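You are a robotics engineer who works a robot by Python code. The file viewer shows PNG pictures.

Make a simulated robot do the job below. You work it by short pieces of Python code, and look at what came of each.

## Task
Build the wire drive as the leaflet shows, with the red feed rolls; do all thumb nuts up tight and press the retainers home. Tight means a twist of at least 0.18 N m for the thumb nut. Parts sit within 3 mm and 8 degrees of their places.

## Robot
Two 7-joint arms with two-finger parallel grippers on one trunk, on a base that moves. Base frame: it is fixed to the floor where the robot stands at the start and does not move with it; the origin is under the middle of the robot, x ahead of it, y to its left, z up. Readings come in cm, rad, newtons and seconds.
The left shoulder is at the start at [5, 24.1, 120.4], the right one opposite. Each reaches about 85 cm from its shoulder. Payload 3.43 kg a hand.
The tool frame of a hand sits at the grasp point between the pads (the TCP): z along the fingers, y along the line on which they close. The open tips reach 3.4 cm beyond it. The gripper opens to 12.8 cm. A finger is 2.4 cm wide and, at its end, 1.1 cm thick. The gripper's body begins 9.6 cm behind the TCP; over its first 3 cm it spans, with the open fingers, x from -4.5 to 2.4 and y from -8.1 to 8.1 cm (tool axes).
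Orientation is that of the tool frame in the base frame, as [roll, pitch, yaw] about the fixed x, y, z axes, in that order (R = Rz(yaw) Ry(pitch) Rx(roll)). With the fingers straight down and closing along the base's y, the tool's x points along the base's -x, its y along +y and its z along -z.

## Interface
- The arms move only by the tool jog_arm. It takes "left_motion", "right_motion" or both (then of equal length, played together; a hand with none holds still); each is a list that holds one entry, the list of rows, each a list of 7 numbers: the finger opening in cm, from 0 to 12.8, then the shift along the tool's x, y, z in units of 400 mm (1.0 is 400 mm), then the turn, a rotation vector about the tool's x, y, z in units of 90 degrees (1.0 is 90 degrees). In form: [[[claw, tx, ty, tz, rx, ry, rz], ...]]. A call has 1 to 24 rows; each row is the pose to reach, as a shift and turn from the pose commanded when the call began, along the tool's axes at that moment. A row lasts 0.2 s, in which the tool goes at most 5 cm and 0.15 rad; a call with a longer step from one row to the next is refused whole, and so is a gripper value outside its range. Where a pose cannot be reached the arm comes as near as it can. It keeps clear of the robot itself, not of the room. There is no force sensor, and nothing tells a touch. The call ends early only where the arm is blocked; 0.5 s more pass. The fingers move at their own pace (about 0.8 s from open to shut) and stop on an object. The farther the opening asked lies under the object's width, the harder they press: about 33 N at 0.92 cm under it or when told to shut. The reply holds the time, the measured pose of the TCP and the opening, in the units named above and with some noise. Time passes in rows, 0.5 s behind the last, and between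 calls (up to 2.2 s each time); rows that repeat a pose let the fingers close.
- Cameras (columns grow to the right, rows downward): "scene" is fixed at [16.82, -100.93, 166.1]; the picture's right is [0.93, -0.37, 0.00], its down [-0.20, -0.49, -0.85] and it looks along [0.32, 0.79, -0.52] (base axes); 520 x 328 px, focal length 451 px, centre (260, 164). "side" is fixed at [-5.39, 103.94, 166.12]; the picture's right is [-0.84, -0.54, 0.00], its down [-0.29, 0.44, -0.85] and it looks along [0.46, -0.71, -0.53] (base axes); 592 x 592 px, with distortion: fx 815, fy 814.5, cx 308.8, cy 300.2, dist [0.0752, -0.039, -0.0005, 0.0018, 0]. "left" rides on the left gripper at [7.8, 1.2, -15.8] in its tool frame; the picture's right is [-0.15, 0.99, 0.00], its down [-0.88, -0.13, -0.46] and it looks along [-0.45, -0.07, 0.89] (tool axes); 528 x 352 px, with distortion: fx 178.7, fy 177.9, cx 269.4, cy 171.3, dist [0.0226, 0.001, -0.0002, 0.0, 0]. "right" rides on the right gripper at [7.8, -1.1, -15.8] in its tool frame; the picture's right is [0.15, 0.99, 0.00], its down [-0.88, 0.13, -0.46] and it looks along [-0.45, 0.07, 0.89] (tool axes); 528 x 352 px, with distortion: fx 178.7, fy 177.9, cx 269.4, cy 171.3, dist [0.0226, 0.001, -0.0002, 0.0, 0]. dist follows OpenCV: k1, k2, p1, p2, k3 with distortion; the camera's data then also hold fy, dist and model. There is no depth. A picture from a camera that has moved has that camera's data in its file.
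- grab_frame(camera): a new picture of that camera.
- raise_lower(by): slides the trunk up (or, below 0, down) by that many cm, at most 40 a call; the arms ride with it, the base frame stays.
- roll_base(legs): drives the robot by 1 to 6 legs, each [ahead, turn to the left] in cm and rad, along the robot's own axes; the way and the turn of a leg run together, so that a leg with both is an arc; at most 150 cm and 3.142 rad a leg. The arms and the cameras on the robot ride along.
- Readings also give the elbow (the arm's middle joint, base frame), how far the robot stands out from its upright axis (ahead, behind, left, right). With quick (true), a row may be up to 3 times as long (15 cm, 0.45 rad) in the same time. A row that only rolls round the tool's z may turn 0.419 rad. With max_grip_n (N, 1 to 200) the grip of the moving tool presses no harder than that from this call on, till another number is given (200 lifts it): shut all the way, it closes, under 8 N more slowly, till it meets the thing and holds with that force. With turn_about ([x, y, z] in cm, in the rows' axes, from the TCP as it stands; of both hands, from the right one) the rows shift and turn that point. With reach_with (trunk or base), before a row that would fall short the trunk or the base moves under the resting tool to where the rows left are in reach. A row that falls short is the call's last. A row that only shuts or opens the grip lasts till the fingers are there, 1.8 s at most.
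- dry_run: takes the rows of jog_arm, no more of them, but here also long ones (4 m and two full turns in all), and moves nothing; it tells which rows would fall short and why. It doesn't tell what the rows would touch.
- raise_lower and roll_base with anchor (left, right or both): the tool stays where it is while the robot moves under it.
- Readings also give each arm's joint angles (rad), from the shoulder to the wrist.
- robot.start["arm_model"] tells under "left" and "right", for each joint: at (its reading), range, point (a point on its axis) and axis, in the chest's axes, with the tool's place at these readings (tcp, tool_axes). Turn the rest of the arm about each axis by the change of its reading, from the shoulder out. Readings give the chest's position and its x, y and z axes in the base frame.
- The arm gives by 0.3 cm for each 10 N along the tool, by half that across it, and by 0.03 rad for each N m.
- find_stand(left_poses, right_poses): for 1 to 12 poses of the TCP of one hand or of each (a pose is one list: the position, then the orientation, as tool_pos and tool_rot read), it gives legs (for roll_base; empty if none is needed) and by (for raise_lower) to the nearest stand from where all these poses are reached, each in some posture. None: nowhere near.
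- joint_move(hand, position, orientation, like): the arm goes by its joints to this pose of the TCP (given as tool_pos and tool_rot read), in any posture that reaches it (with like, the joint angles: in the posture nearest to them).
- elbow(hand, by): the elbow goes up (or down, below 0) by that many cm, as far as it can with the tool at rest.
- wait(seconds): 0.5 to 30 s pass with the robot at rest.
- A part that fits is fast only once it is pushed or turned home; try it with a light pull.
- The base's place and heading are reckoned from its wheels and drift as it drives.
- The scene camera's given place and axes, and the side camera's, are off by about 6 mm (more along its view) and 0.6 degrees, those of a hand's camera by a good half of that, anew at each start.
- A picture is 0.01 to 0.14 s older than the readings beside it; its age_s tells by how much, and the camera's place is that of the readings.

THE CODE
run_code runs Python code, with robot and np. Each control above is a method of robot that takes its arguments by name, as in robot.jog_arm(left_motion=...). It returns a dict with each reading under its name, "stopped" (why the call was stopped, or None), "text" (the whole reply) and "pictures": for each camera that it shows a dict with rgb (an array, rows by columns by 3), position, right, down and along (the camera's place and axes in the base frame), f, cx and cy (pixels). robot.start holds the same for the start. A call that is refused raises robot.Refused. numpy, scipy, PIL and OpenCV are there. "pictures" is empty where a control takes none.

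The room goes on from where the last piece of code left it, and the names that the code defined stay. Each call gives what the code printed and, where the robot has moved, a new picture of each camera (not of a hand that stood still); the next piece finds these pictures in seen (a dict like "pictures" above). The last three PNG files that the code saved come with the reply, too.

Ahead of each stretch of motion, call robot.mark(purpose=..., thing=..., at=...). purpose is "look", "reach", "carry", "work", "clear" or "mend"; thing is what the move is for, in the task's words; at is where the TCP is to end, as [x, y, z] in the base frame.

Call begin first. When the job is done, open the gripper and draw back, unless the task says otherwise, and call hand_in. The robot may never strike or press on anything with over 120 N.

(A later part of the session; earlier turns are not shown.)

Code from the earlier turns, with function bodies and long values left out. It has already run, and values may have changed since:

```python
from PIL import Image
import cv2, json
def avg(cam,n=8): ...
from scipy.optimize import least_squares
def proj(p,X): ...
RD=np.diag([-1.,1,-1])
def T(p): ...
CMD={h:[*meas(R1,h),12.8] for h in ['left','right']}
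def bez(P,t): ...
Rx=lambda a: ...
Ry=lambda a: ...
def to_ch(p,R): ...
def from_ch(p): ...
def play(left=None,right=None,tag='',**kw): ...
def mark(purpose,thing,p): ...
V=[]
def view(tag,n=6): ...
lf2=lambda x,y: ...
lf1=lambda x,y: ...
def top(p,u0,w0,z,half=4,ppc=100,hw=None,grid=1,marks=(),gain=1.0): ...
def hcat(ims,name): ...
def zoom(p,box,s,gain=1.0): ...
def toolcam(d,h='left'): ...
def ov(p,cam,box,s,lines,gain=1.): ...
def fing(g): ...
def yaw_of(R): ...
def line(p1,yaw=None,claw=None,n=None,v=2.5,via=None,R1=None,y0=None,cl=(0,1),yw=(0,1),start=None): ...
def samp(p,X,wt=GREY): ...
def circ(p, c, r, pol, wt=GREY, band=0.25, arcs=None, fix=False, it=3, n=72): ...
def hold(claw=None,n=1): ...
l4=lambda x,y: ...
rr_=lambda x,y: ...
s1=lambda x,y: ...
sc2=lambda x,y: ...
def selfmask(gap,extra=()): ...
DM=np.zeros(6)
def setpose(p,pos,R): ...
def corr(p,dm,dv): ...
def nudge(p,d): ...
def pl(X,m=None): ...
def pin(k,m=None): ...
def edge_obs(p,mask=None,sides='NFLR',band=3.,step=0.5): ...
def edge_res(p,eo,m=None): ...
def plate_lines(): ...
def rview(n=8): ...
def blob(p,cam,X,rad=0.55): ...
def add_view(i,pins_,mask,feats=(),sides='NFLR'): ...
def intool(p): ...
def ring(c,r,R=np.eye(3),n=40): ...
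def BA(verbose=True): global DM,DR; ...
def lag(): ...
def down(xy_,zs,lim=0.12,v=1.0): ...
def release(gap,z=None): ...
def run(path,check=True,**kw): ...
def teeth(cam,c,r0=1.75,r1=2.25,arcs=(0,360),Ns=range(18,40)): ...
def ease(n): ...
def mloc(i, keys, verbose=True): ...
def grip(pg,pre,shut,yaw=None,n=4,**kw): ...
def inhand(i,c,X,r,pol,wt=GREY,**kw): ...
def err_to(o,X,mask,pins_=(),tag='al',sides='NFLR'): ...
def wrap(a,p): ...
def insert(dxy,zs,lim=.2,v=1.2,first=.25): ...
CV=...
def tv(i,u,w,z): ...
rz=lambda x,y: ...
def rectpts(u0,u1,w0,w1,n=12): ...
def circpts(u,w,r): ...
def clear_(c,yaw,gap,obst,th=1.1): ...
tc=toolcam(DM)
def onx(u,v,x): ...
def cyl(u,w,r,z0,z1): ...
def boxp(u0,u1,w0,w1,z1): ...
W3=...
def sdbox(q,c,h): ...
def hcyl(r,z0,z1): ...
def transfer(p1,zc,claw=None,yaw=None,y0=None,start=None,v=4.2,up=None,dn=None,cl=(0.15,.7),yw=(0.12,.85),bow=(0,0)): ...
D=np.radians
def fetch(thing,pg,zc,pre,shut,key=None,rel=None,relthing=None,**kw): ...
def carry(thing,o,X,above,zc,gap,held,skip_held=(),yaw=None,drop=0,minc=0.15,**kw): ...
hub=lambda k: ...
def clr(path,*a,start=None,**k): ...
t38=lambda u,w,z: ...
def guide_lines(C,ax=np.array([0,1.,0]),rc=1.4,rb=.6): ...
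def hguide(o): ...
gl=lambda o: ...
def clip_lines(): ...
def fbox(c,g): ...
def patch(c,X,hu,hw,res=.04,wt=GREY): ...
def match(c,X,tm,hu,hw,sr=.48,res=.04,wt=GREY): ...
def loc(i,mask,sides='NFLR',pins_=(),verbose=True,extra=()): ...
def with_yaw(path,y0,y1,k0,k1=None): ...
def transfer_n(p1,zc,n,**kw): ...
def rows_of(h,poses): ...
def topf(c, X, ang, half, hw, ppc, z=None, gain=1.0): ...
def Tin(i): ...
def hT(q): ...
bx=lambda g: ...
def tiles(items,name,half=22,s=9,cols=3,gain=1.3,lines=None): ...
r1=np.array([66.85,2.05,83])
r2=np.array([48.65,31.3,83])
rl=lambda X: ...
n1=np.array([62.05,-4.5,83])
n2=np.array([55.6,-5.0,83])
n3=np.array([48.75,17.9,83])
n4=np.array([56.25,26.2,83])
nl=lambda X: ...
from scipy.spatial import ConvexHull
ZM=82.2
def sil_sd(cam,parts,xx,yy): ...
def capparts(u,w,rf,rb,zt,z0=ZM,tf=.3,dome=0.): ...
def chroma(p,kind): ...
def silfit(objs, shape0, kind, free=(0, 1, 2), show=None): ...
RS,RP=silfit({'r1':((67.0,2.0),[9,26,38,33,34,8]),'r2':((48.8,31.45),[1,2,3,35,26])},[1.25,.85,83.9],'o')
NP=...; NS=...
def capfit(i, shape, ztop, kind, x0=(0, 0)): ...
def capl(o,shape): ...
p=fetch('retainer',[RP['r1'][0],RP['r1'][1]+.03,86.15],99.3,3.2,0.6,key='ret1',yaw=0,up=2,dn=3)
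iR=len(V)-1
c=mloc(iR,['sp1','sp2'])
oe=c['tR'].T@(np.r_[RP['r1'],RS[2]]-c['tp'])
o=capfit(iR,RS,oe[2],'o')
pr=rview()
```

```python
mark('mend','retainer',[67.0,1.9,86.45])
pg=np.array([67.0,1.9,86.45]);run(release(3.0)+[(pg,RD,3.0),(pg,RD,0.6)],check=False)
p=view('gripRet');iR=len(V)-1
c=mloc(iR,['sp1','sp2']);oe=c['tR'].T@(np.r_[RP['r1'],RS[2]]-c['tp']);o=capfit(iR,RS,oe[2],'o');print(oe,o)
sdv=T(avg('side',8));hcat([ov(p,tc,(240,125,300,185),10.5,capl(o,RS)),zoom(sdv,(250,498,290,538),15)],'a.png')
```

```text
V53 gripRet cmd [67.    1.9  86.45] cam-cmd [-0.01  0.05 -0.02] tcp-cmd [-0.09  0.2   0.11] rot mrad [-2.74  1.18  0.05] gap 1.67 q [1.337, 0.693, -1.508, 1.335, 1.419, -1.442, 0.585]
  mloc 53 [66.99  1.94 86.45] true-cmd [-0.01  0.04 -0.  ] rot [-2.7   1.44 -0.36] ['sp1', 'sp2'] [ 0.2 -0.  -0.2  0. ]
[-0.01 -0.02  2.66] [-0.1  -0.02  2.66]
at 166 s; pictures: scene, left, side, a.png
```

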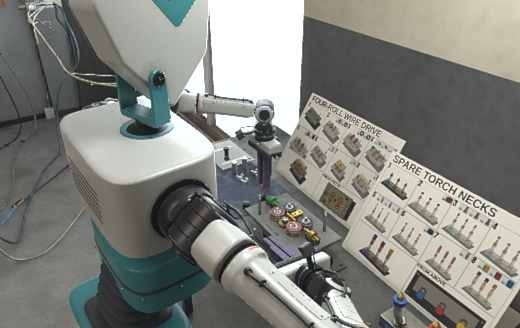

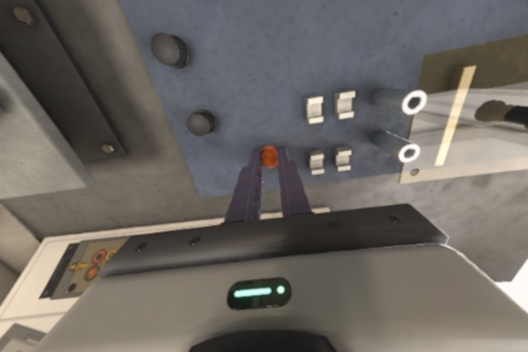

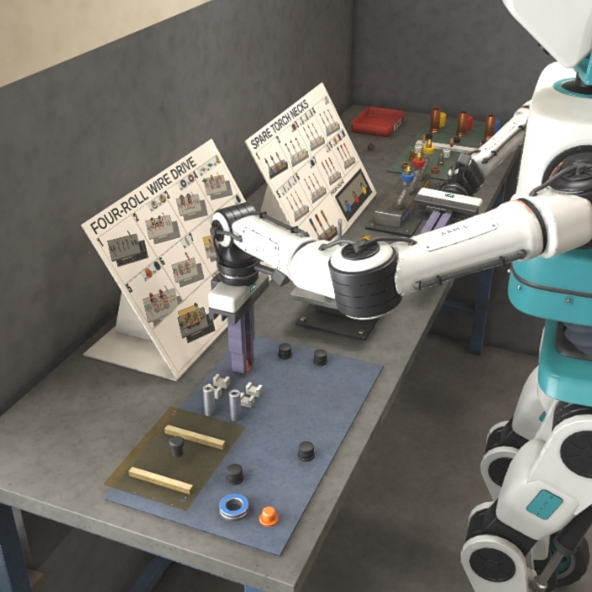

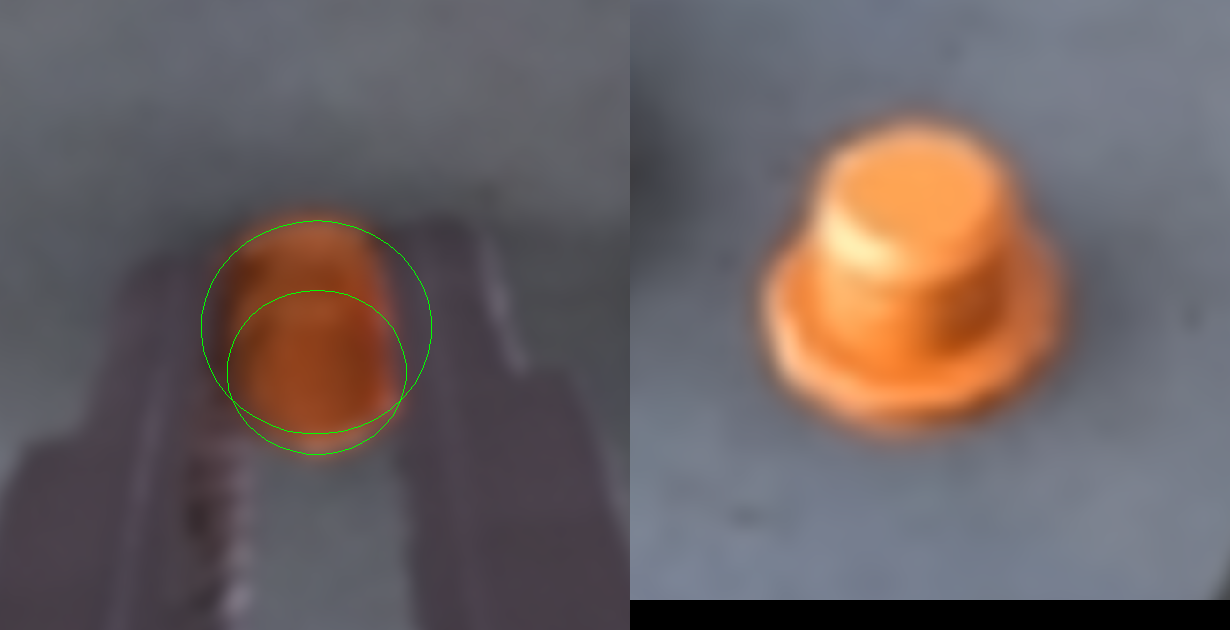

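```python
oRt=np.array([-.05,-.02,4.24]);BIAS=np.array([.12,.05,0])
carry('retainer',oRt,pin('FL'),.4,100.8,1.67,hcyl(1.3,2.6,4.25),drop=1.0,up=7,dn=1.5)
CM=selfmask(1.7,[(-1.5,1.5,-1.5,1.5,2.3,4.4)])
e,c=err_to(oRt,pin('FL'),CM,['studNL']);print(capfit(len(V)-1,RS,2.66,'o'))
pr=rview();g=c['tp']+c['tR']@oRt
hcat([ov(V[-1],tc,(240,125,300,185),10.5,capl(oRt-[0,0,1.58],RS)),ov(pr,pr,(325,100,375,150),12.6,[ring(g+[0,0,.05],1.27),[g,g-[0,0,1.5]]],1.3)],'a.png')
```

```text
rows 14 clear [('FL', 0.39), ('rollFL', 1.28), ('hubFL', 1.38)]
V54 al cmd [ 59.39 -22.12  97.13] cam-cmd [ 0.18 -0.12  0.12] tcp-cmd [ 0.24 -0.03  0.02] rot mrad [ 0.16  2.6  -2.47] gap 1.67 q [1.545, 0.269, -1.494, 1.562, 1.548, -1.642, 1.23]
  loc 54 tool [ 59.53 -22.14  97.12] true-cmd [ 0.14 -0.02 -0.01] rot [ 1.05  3.76 -1.67] n 113 rms 0.29 pts [(-0.4, 0.3), (-0.0, 0.0), (0.1, -0.1)]
  part [ 59.56 -22.16  92.88] target [ 59.56 -22.09  92.49] err [ 0.01 -0.06  0.39]
[-0.07 -0.02  2.66]
at 169 s; pictures: scene, left, side, a.png
```

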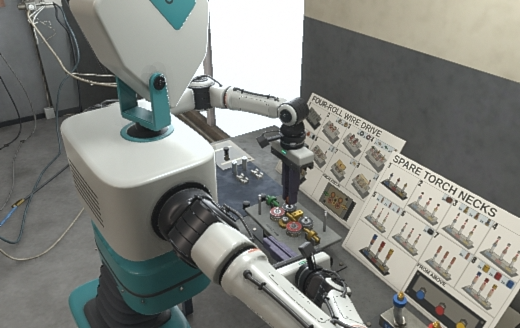

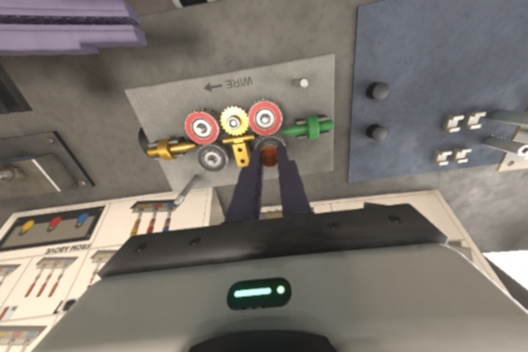

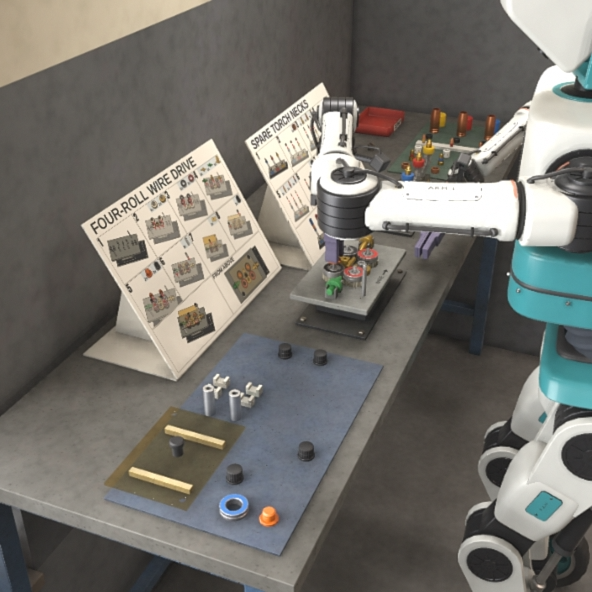

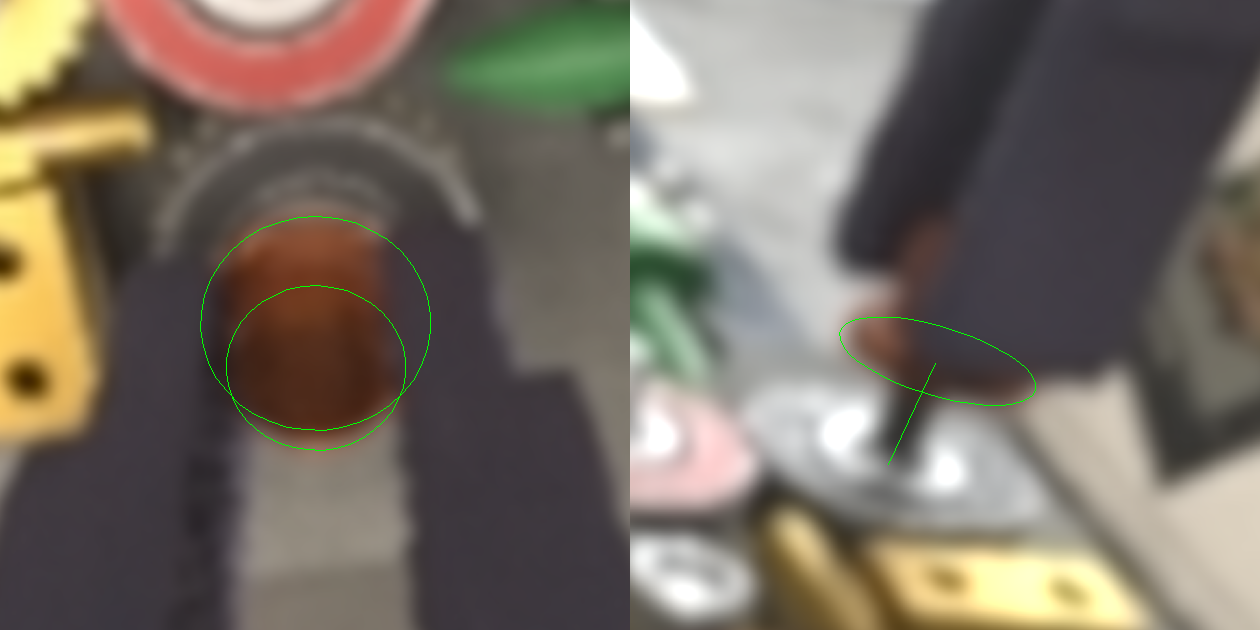

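```python
def state(o,X,mask,pins_=('studNL',),tag='st'):
    p=view(tag,4);c=loc(len(V)-1,mask,pins_=pins_,verbose=False);g=c['tp']+c['tR']@o
    print('   tool',c['tp'],'lag',c['tp']-CMD['left'][0],'F~%.0f N'%((c['tp'][2]-CMD['left'][0][2])*33),'part',g,'err',g-X);return c,g
ok=insert([-.01,.05],[96.2],first=.12,v=.5)
c,g=state(oRt,pin('FL'),CM)
mark('work','retainer',[59.38,-22.07,95.8])
if g[2]<92.25:
    down(CMD['left'][0][:2],[95.4],v=.5,lim=9);c,g=state(oRt,pin('FL'),CM)
pr=rview();hcat([ov(V[-1],tc,(240,125,300,185),10.5,capl(oRt-[0,0,1.58],RS)),ov(pr,pr,(325,100,375,150),12.6,[ring(g+[0,0,.05],1.27)],1.3)],'a.png')
```

```text
cmd [ 59.38 -22.07  96.2 ] cam-cmd [-0.11 -0.23  0.03] tcp-cmd [ 0.1  -0.03  0.  ] rot [-0.02  4.53 -1.74] gap 1.67
V55 st cmd [ 59.38 -22.07  96.2 ] cam-cmd [-0.11 -0.23  0.03] tcp-cmd [ 0.1  -0.03  0.  ] rot mrad [-0.02  4.53 -1.74] gap 1.67 q [1.529, 0.274, -1.501, 1.571, 1.532, -1.63, 1.232]
   tool [ 59.43 -22.08  96.22] lag [ 0.05 -0.01  0.02] F~1 N part [ 59.46 -22.1   91.98] err [-0.1  -0.01 -0.51]
  cmd [ 59.38 -22.07  95.4 ] cam-cmd [-0.03 -0.08  0.44] tcp-cmd [-0.05 -0.01  0.51] rot [-3.64  0.04 -0.5 ] gap 1.67
V56 st cmd [ 59.38 -22.07  95.4 ] cam-cmd [-0.03 -0.08  0.44] tcp-cmd [-0.05 -0.01  0.51] rot mrad [-3.64  0.04 -0.5 ] gap 1.67 q [1.52, 0.278, -1.504, 1.574, 1.522, -1.62, 1.234]
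   tool [ 59.45 -22.06  95.79] lag [0.07 0.01 0.39] F~13 N part [ 59.5  -22.1   91.55] err [-0.06 -0.01 -0.94]
at 171 s; pictures: scene, left, side, a.png
```

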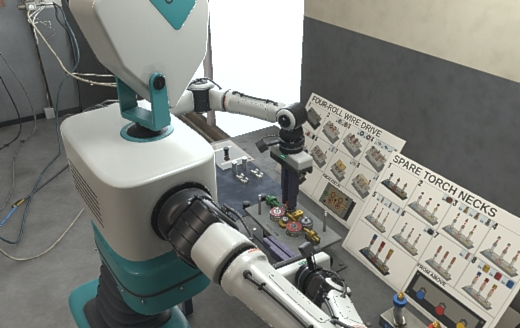

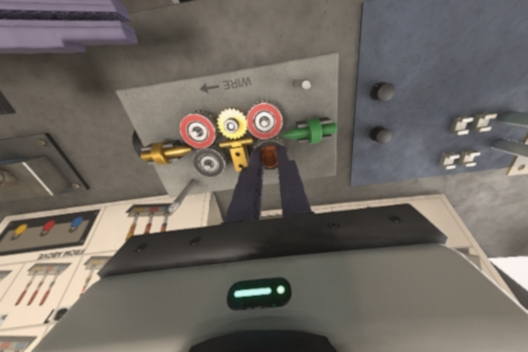

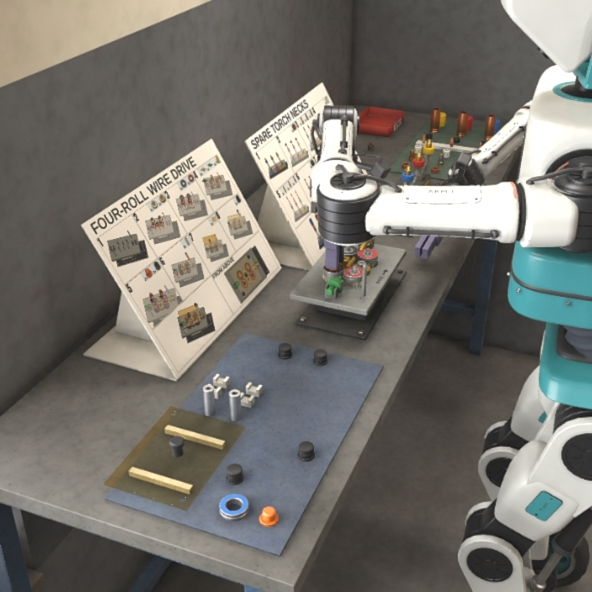

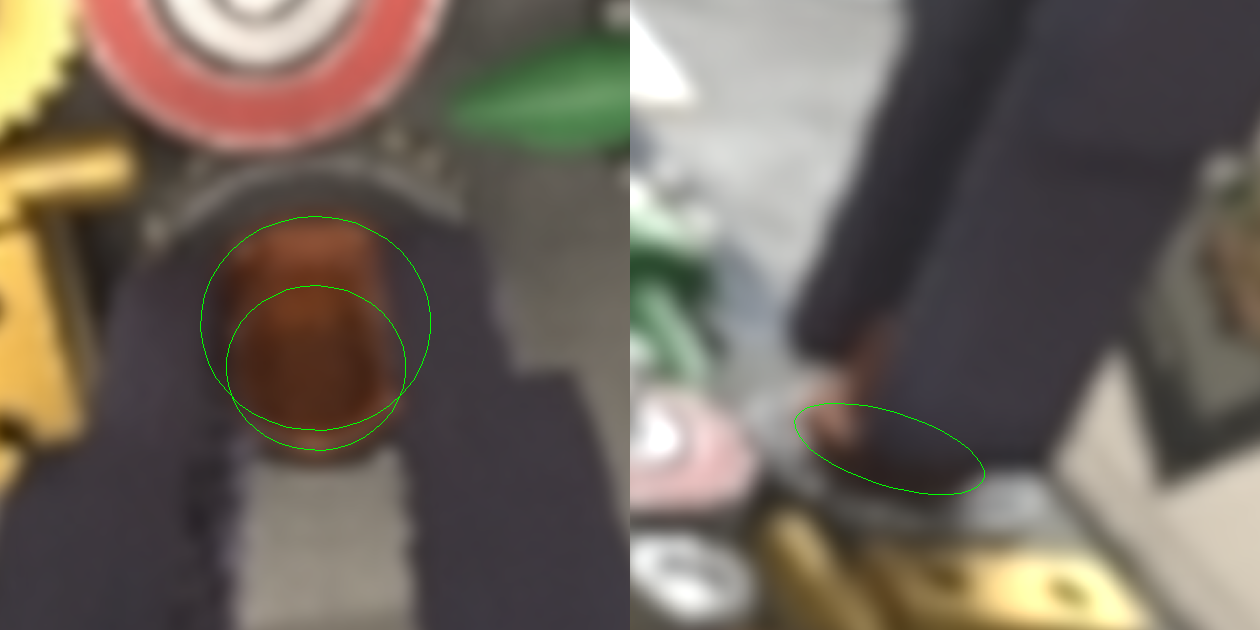

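```python
xy_=CMD['left'][0][:2].copy()
down(xy_,[94.7],v=.5,lim=9);c,g=state(oRt,pin('FL'),CM);print(capfit(len(V)-1,RS,2.66,'o'));zs=c['tp'][2];pr1=rview()
down(xy_,[zs+.27],v=.6,lim=9);c,g=state(oRt,pin('FL'),CM);print(capfit(len(V)-1,RS,2.66,'o'));pr2=rview()
hcat([zoom(x,(328,110,368,150),10,1.4) for x in(pr,pr1,pr2)],'a.png')
```

```text
cmd [ 59.38 -22.07  94.7 ] cam-cmd [-0.03 -0.07  1.1 ] tcp-cmd [-0.05 -0.01  1.2 ] rot [-3.62 -2.12 -0.41] gap 1.67
V57 st cmd [ 59.38 -22.07  94.7 ] cam-cmd [-0.03 -0.07  1.1 ] tcp-cmd [-0.05 -0.01  1.2 ] rot mrad [-3.62 -2.12 -0.41] gap 1.67 q [1.517, 0.278, -1.504, 1.573, 1.52, -1.618, 1.23]
   tool [ 59.45 -22.06  95.79] lag [0.07 0.01 1.09] F~36 N part [ 59.5  -22.1   91.55] err [-0.06 -0.   -0.94]
[-0.09 -0.02  2.66]
  cmd [ 59.38 -22.07  96.06] cam-cmd [-0.03 -0.12 -0.23] tcp-cmd [-0.03 -0.01 -0.16] rot [-2.78  6.27 -0.67] gap 1.67
V58 st cmd [ 59.38 -22.07  96.06] cam-cmd [-0.03 -0.12 -0.23] tcp-cmd [-0.03 -0.01 -0.16] rot mrad [-2.78  6.27 -0.67] gap 1.67 q [1.518, 0.276, -1.501, 1.571, 1.525, -1.625, 1.23]
   tool [ 59.48 -22.06  95.77] lag [ 0.1   0.01 -0.29] F~-9 N part [ 59.5  -22.09  91.53] err [-0.06  0.   -0.96]
[-0.09 -0.02  2.66]
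at 172 s; pictures: scene, side, a.png
```

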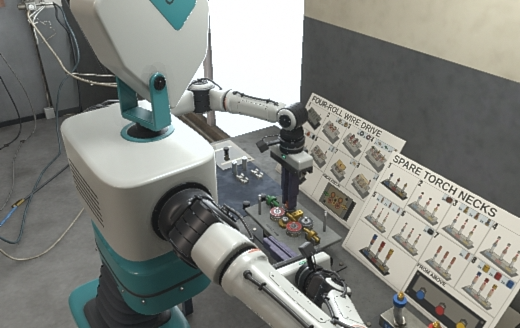

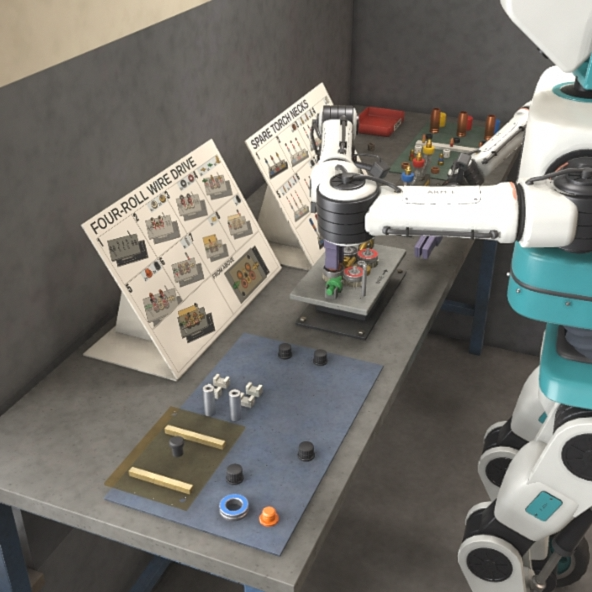

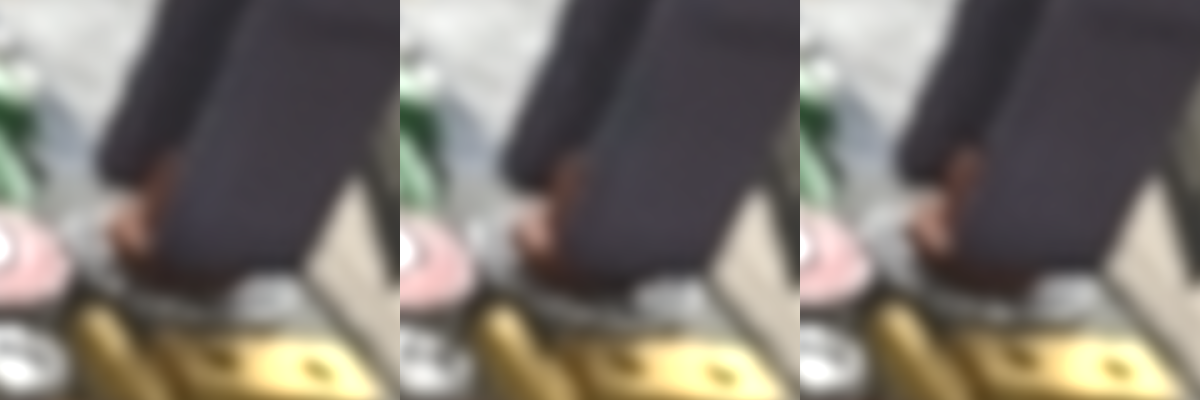

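```python
mark('clear','retainer',[59.4,-22.1,99])
run(release(2.8),check=False);W3['retFL']=np.concatenate([cyl(*pin('FL')[:2],1.3,91.6,92.1),cyl(*pin('FL')[:2],.9,92,93.2)])
p=fetch('retainer',[RP['r2'][0],RP['r2'][1]+.1,86.42],99.5,3.0,0.6,key='ret2',yaw=0,up=2,dn=3,bow=(2,0),v=4.4);iR=len(V)-1
c=mloc(iR,['blue','covh']);oe=c['tR'].T@(np.r_[RP['r2'],RS[2]]-c['tp']);o=capfit(iR,RS,oe[2],'o');print(oe,o)
pr=rview();hcat([ov(p,tc,(240,125,300,185),10.5,capl(o,RS)),zoom(pr,(310,100,400,190),7,1.3)],'a.png')
```

```text
rows 22 clear [('retFL', 0.43), ('FL', 1.12), ('rollFL', 1.54)]
V59 grip retainer cmd [48.74 31.53 86.42] cam-cmd [ 0.09 -0.11 -0.01] tcp-cmd [ 0.04 -0.05  0.05] rot mrad [3.59 2.52 2.96] gap 1.67 q [1.216, 1.494, -1.491, 1.515, 1.557, -1.299, -0.037]
  mloc 59 [48.85 31.29 86.32] true-cmd [ 0.11 -0.24 -0.1 ] rot [3.34 3.16 2.38] ['blue', 'covh'] [ 0.2  0.4 -0.6 -0.5]
[0.11 0.13 2.54] [ 0.07 -0.02  2.54]
at 178 s; pictures: scene, left, side, a.png
```

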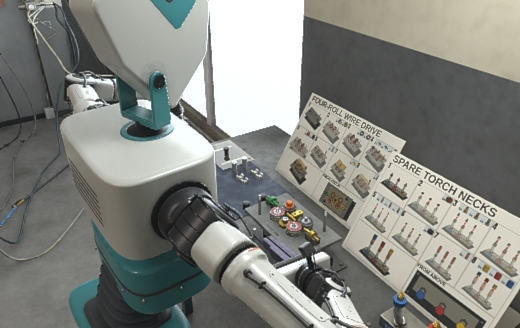

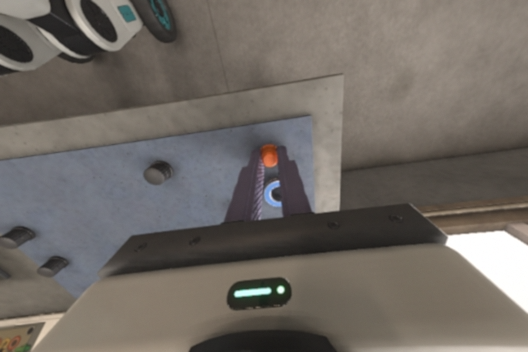

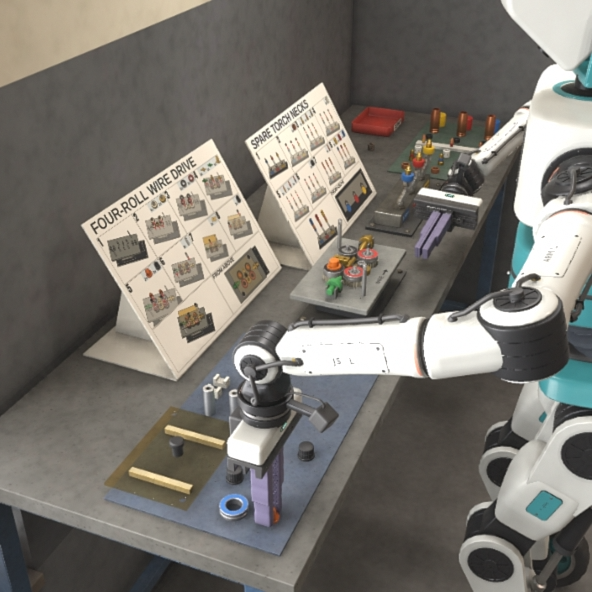

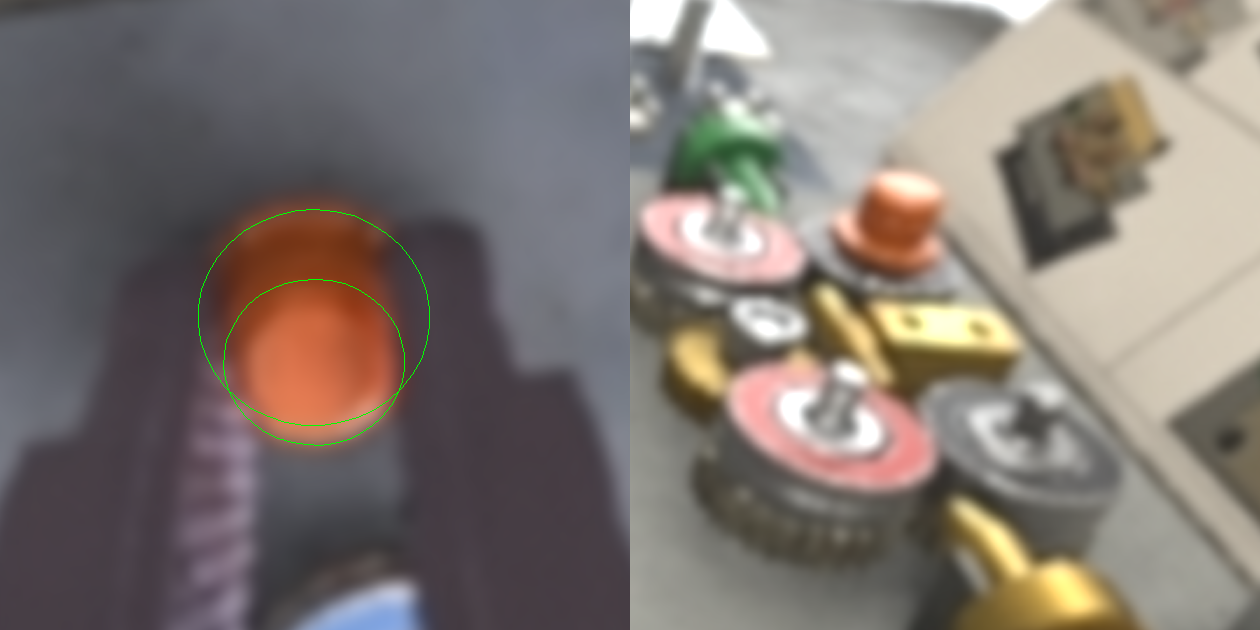

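```python
o=capfit(iR,RS,2.62,'o');oRt=o+[0,0,1.58]
carry('retainer',oRt,pin('FR'),.4,100.9,1.67,hcyl(1.3,2.6,4.25),drop=1.0,up=6,dn=1.5,bow=(3,0),v=4.5)
e,c=err_to(oRt,pin('FR'),CM,['studNL']);print(capfit(len(V)-1,RS,2.62,'o'))
if np.hypot(*e[:2])<.15:
    ok=insert(-.8*e,[96.15],first=.12,v=.5)
    c,g=state(oRt,pin('FR'),CM)
pr=rview();g=c['tp']+c['tR']@oRt
hcat([ov(V[-1],tc,(240,125,300,185),10.5,capl(oRt-[0,0,1.58],RS)),ov(pr,pr,(340,125,400,185),10.5,[ring(g+[0,0,.05],1.27),[g,g-[0,0,1.5]]],1.3)],'a.png')
```

```text
rows 24 clear [('FR', 0.35), ('rollFR', 1.24), ('hubFR', 1.34)]
V60 al cmd [ 59.49 -29.73  97.09] cam-cmd [ 0.04 -0.07 -0.02] tcp-cmd [ 0.1  -0.04 -0.08] rot mrad [3.02 3.75 4.37] gap 1.67 q [1.569, 0.035, -1.515, 1.365, 1.559, -1.628, 1.272]
  loc 60 tool [ 59.61 -29.74  97.05] true-cmd [ 0.12 -0.01 -0.04] rot [3.99 4.24 4.22] n 124 rms 0.31 pts [(-0.2, -0.0), (-0.1, 0.1), (0.0, 0.0)]
  part [ 59.55 -29.75  92.85] target [ 59.57 -29.7   92.49] err [-0.02 -0.04  0.36]
[ 0.1  -0.02  2.62]
  cmd [ 59.51 -29.7   96.15] cam-cmd [ 0.03 -0.05  0.07] tcp-cmd [0.14 0.09 0.07] rot [2.57 2.6  2.55] gap 1.67
V61 st cmd [ 59.51 -29.7   96.15] cam-cmd [ 0.03 -0.05  0.07] tcp-cmd [0.14 0.09 0.07] rot mrad [2.57 2.6  2.55] gap 1.67 q [1.555, 0.037, -1.524, 1.365, 1.545, -1.616, 1.271]
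   tool [ 59.64 -29.71  96.19] lag [ 0.13 -0.01  0.04] F~1 N part [ 59.59 -29.71  91.99] err [ 0.02 -0.01 -0.5 ]
at 184 s; pictures: scene, left, side, a.png
```

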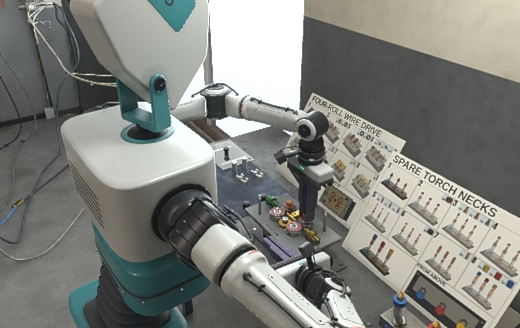

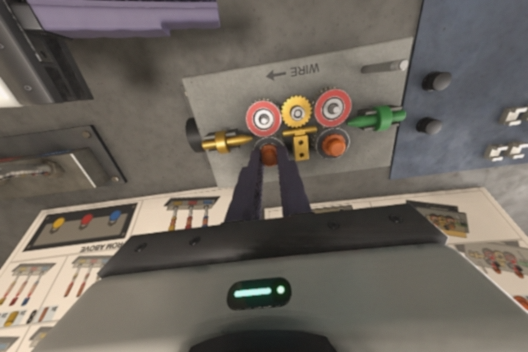

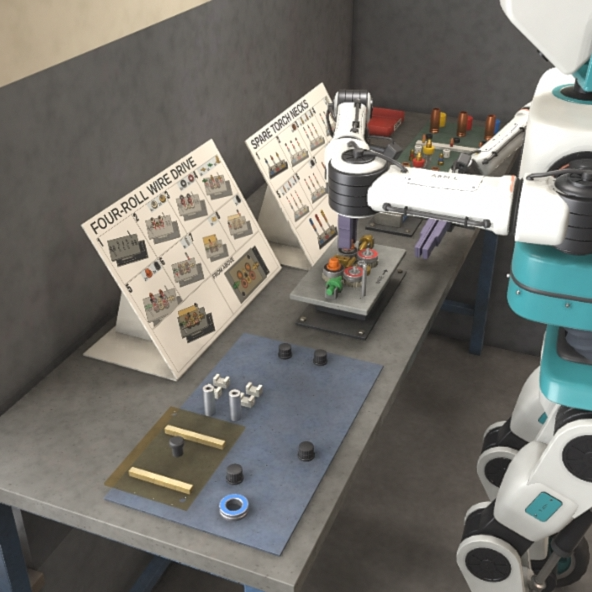

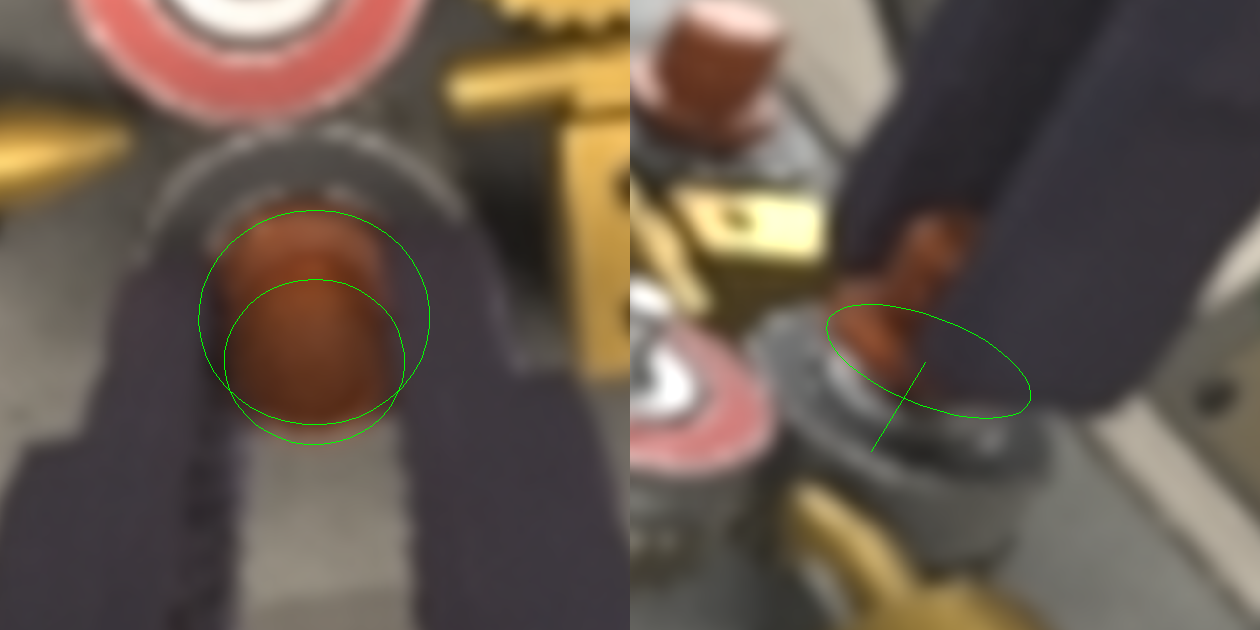

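```python
mark('work','retainer',[59.5,-29.7,95.75])
xy_=CMD['left'][0][:2].copy()
down(xy_,[94.8],v=.5,lim=9);c,g=state(oRt,pin('FR'),CM);zs=c['tp'][2];pr1=rview()
down(xy_,[zs+.27],v=.6,lim=9);c,g=state(oRt,pin('FR'),CM);pr2=rview()
hcat([zoom(x,(345,130,395,180),11,1.4) for x in(pr1,pr2)],'a.png')
```

```text
cmd [ 59.51 -29.7   94.8 ] cam-cmd [ 0.05 -0.09  0.84] tcp-cmd [ 0.04 -0.02  0.78] rot [-0.29 -4.61  4.32] gap 1.66
V62 st cmd [ 59.51 -29.7   94.8 ] cam-cmd [ 0.05 -0.09  0.84] tcp-cmd [ 0.04 -0.02  0.78] rot mrad [-0.29 -4.61  4.32] gap 1.66 q [1.543, 0.038, -1.527, 1.368, 1.531, -1.606, 1.272]
   tool [ 59.64 -29.71  95.64] lag [ 0.14 -0.01  0.84] F~28 N part [ 59.62 -29.72  91.44] err [ 0.05 -0.02 -1.05]
  cmd [ 59.51 -29.7   95.91] cam-cmd [ 0.04 -0.   -0.23] tcp-cmd [ 0.05 -0.03 -0.33] rot [-0.25  0.46  5.42] gap 1.66
V63 st cmd [ 59.51 -29.7   95.91] cam-cmd [ 0.04 -0.   -0.23] tcp-cmd [ 0.05 -0.03 -0.33] rot mrad [-0.25  0.46  5.42] gap 1.66 q [1.543, 0.04, -1.524, 1.374, 1.532, -1.611, 1.276]
   tool [ 59.66 -29.7   95.65] lag [ 0.16 -0.   -0.27] F~-9 N part [ 59.62 -29.72  91.45] err [ 0.05 -0.01 -1.04]
at 186 s; pictures: scene, left, side, a.png
```

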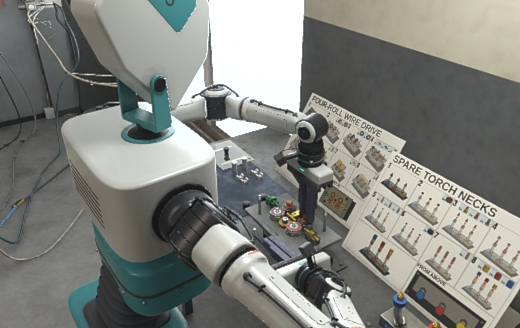

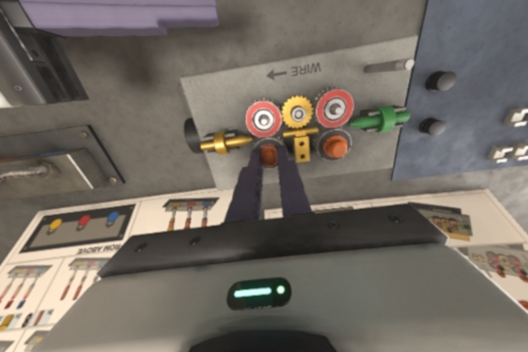

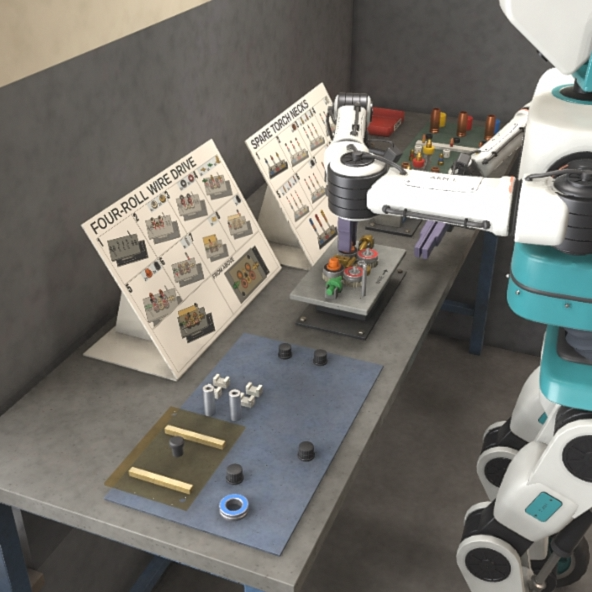

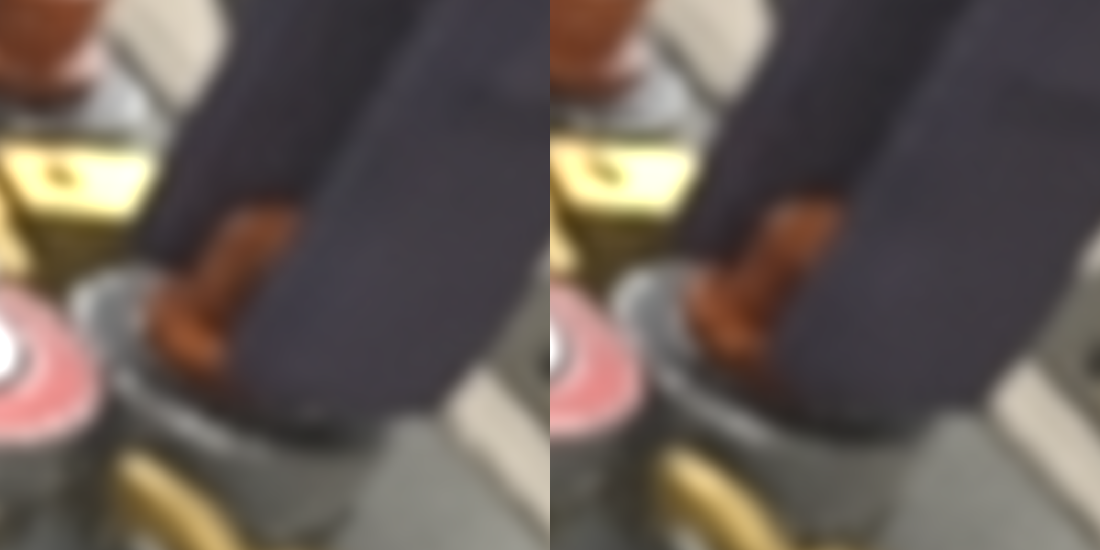

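```python
mark('clear','retainer',[59.5,-29.7,99])
run(release(2.8),check=False);W3['retFR']=np.concatenate([cyl(*pin('FR')[:2],1.3,91.6,92.1),cyl(*pin('FR')[:2],.9,92,93.2)])
def fetch(thing,pg,zc,pre,shut,key=None,mg=None,**kw):
    pg=np.array(pg,float);kw.setdefault('v',4.0)
    path=transfer(pg,zc,claw=pre,**kw);R=path[-1][1];cl_=clr(path,skip=[key]);print('rows',len(path),'clear',cl_)
    assert cl_[0][1]>0.12 and len(path)<24
    mark('reach',thing,pg);run(path+[(pg,R,shut)],**({'max_grip_n':mg} if mg else {}));W3.pop(key,None);return view('grip '+thing)
YS=D(88)
p=fetch('thumb nut',[NP['n2'][0],NP['n2'][1]+.03,86.42],100.2,3.4,0.0,key='nut2',yaw=YS,up=2.5,dn=3.5,bow=(2.5,0),mg=22,yw=(.13,.87));iN=len(V)-1
c=corr(p,DM,np.r_[.05,.05,0,0,0,0]);oe=c['tR'].T@(np.r_[NP['n2'],NS[2]]-c['tp']);o=capfit(iN,NS,oe[2],'n');print(oe,o)
pr=rview();hcat([ov(p,tc,(240,125,300,185),10.5,capl(o,NS),1.6),zoom(pr,(310,100,400,190),7,1.3)],'a.png')
```

```text
rows 20 clear [('retFR', 0.45), ('FR', 0.98), ('Tp', 1.21)]
V64 grip thumb nut cmd [55.6  -5.22 86.42] cam-cmd [-0.04 -0.03  0.05] tcp-cmd [-0.07  0.12 -0.02] rot mrad [1.76 4.06 0.12] gap 2.23 q [1.353, 0.801, -1.59, 1.888, 1.37, -1.457, 2.576]
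[ 0.05 -0.    2.29] [-0.07 -0.02  2.29]
at 193 s; pictures: scene, left, side, a.png
```

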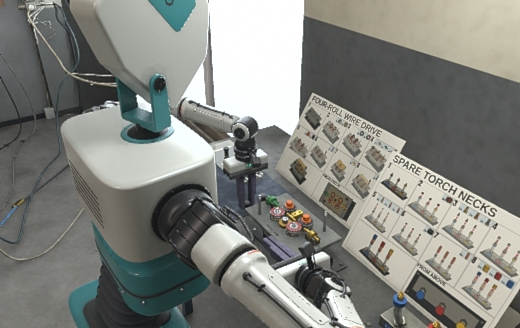

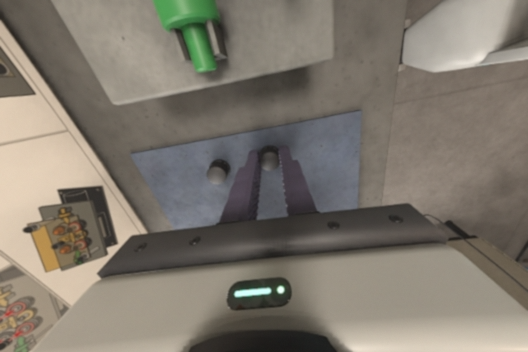

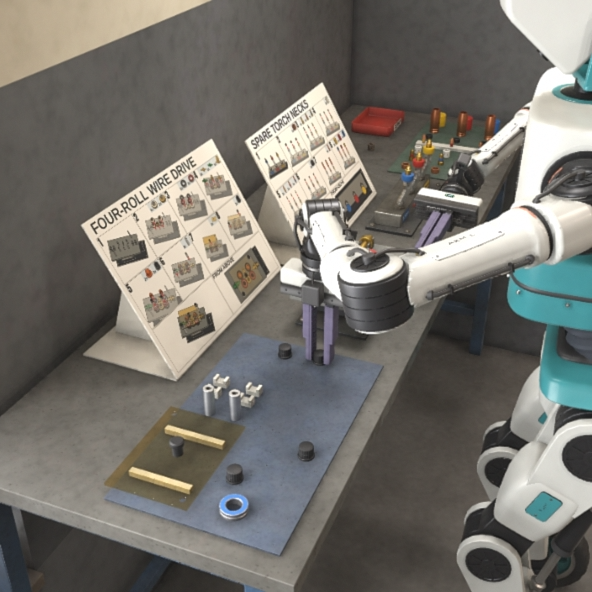

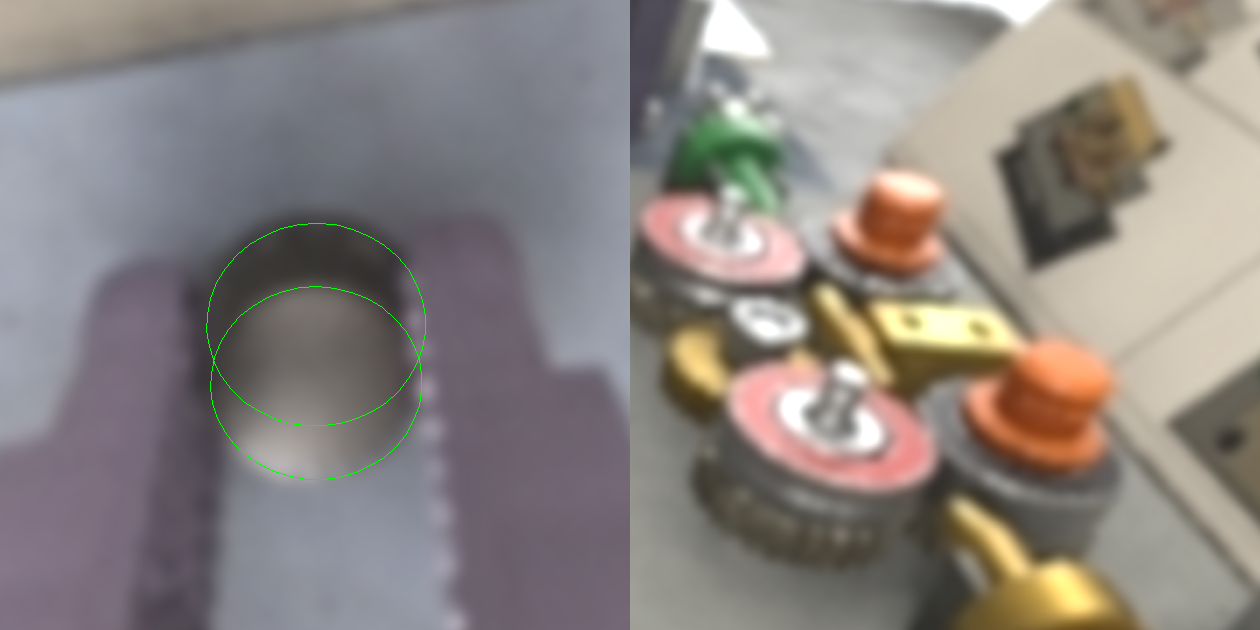

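```python
oN=np.array([-.05,-.02,4.25]);BIAS=np.array([.1,-.04,0])
carry('thumb nut',oN,pin('NL'),.4,100.3,2.23,hcyl(1.24,2.2,4.3),drop=1.0,up=8,dn=1.2,bow=(3.5,0))
NM=selfmask(2.25,[(-1.5,1.5,-1.5,1.5,2.1,4.4)])
e,c=err_to(oN,pin('NL'),NM,[])
pr=rview();g=c['tp']+c['tR']@oN
hcat([ov(V[-1],c,(205,60,335,190),4.85,plate_lines(),1.3),ov(pr,pr,(305,95,355,145),12.6,[ring(g+[0,0,.05],1.22),[g,g-[0,0,1.5]]],1.3)],'a.png')
```

```text
rows 12 clear [('NL', 0.35), ('retFL', 1.11), ('rollNL', 1.29)]
V65 al cmd [ 55.38 -22.11  97.14] cam-cmd [-0.02 -0.09 -0.04] tcp-cmd [ 0.04 -0.    0.01] rot mrad [ 0.68 -1.49  2.44] gap 2.23 q [1.552, 0.316, -1.499, 1.744, 1.564, -1.639, 2.902]
  loc 65 tool [ 55.39 -22.18  97.03] true-cmd [ 0.01 -0.07 -0.11] rot [ 0.83 -0.92  1.53] n 80 rms 0.19 pts [(-0.2, -0.1), (-0.1, 0.1)]
  part [ 55.42 -22.13  92.78] target [ 55.5  -22.1   92.49] err [-0.08 -0.03  0.29]
at 195 s; pictures: scene, left, side, a.png
```

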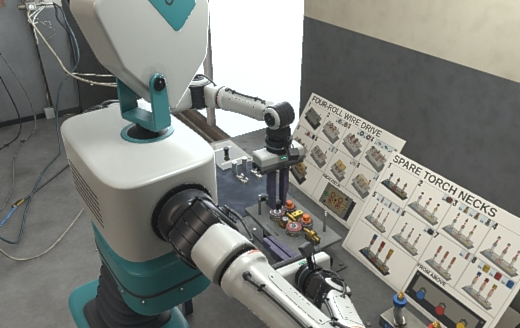

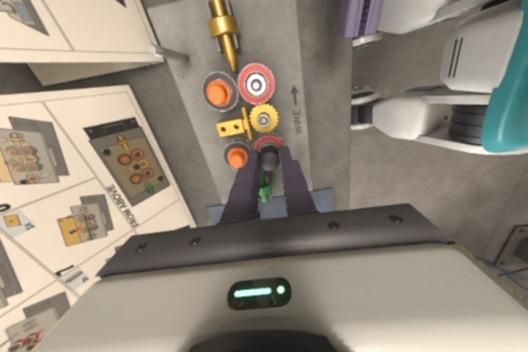

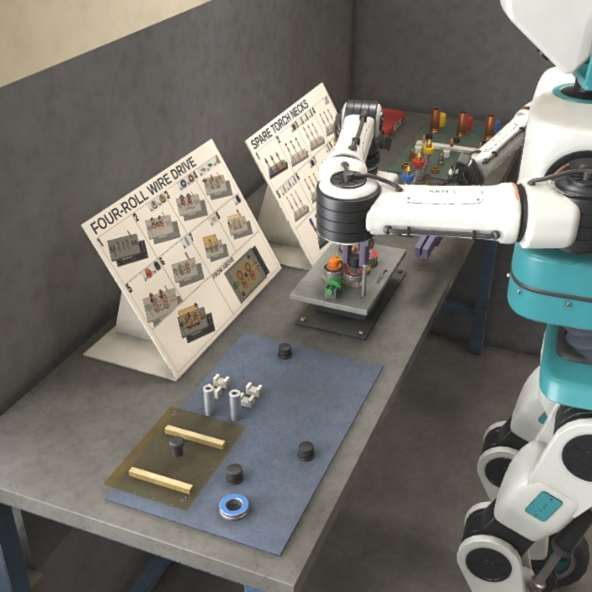

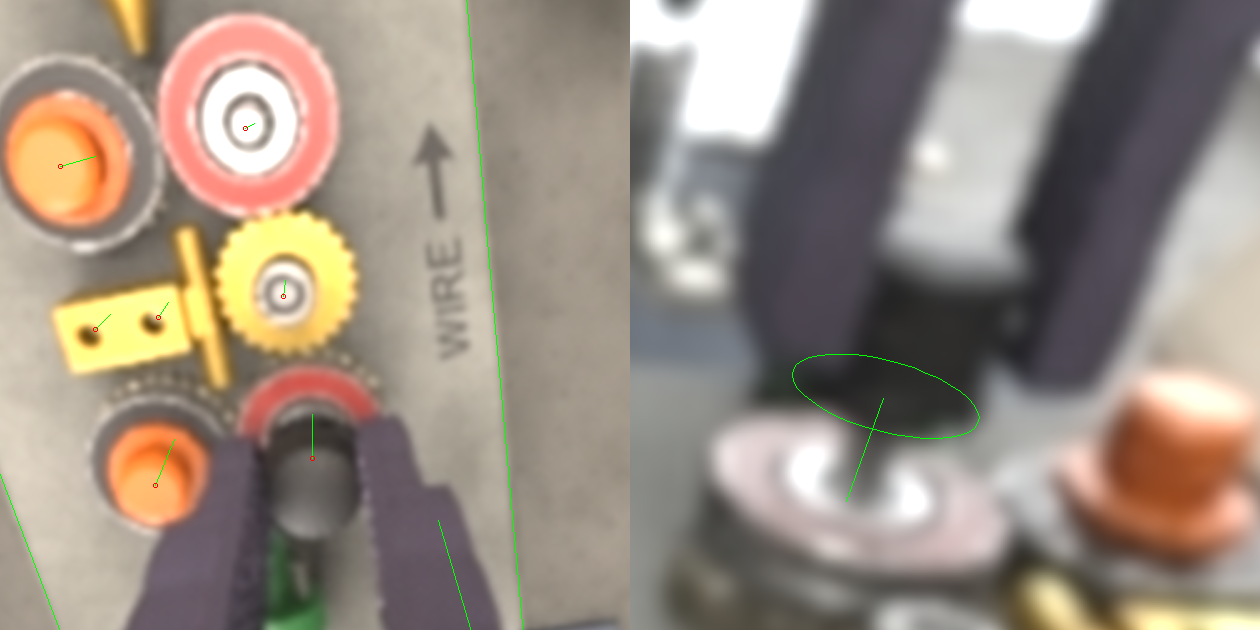

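```python
ok=insert([.07,0],[96.2],first=.12,v=.5)
c,g=state(oN,pin('NL'),NM,[])
pr=rview();hcat([ov(V[-1],tc,(240,125,300,185),10.5,capl(oN-[0,0,1.98],NS),1.6),ov(pr,pr,(305,95,355,145),12.6,[ring(g+[0,0,.05],1.22)],1.3)],'a.png')
```

```text
cmd [ 55.45 -22.11  96.2 ] cam-cmd [-0.05 -0.04  0.19] tcp-cmd [-0.   -0.06  0.02] rot [-1.14  2.64 -0.3 ] gap 2.23
V66 st cmd [ 55.45 -22.11  96.2 ] cam-cmd [-0.05 -0.04  0.19] tcp-cmd [-0.   -0.06  0.02] rot mrad [-1.14  2.64 -0.3 ] gap 2.23 q [1.538, 0.316, -1.508, 1.738, 1.552, -1.628, 2.896]
   tool [ 55.43 -22.23  96.27] lag [-0.02 -0.12  0.07] F~2 N part [ 55.44 -22.18  92.02] err [-0.06 -0.08 -0.47]
at 196 s; pictures: scene, left, side, a.png
```

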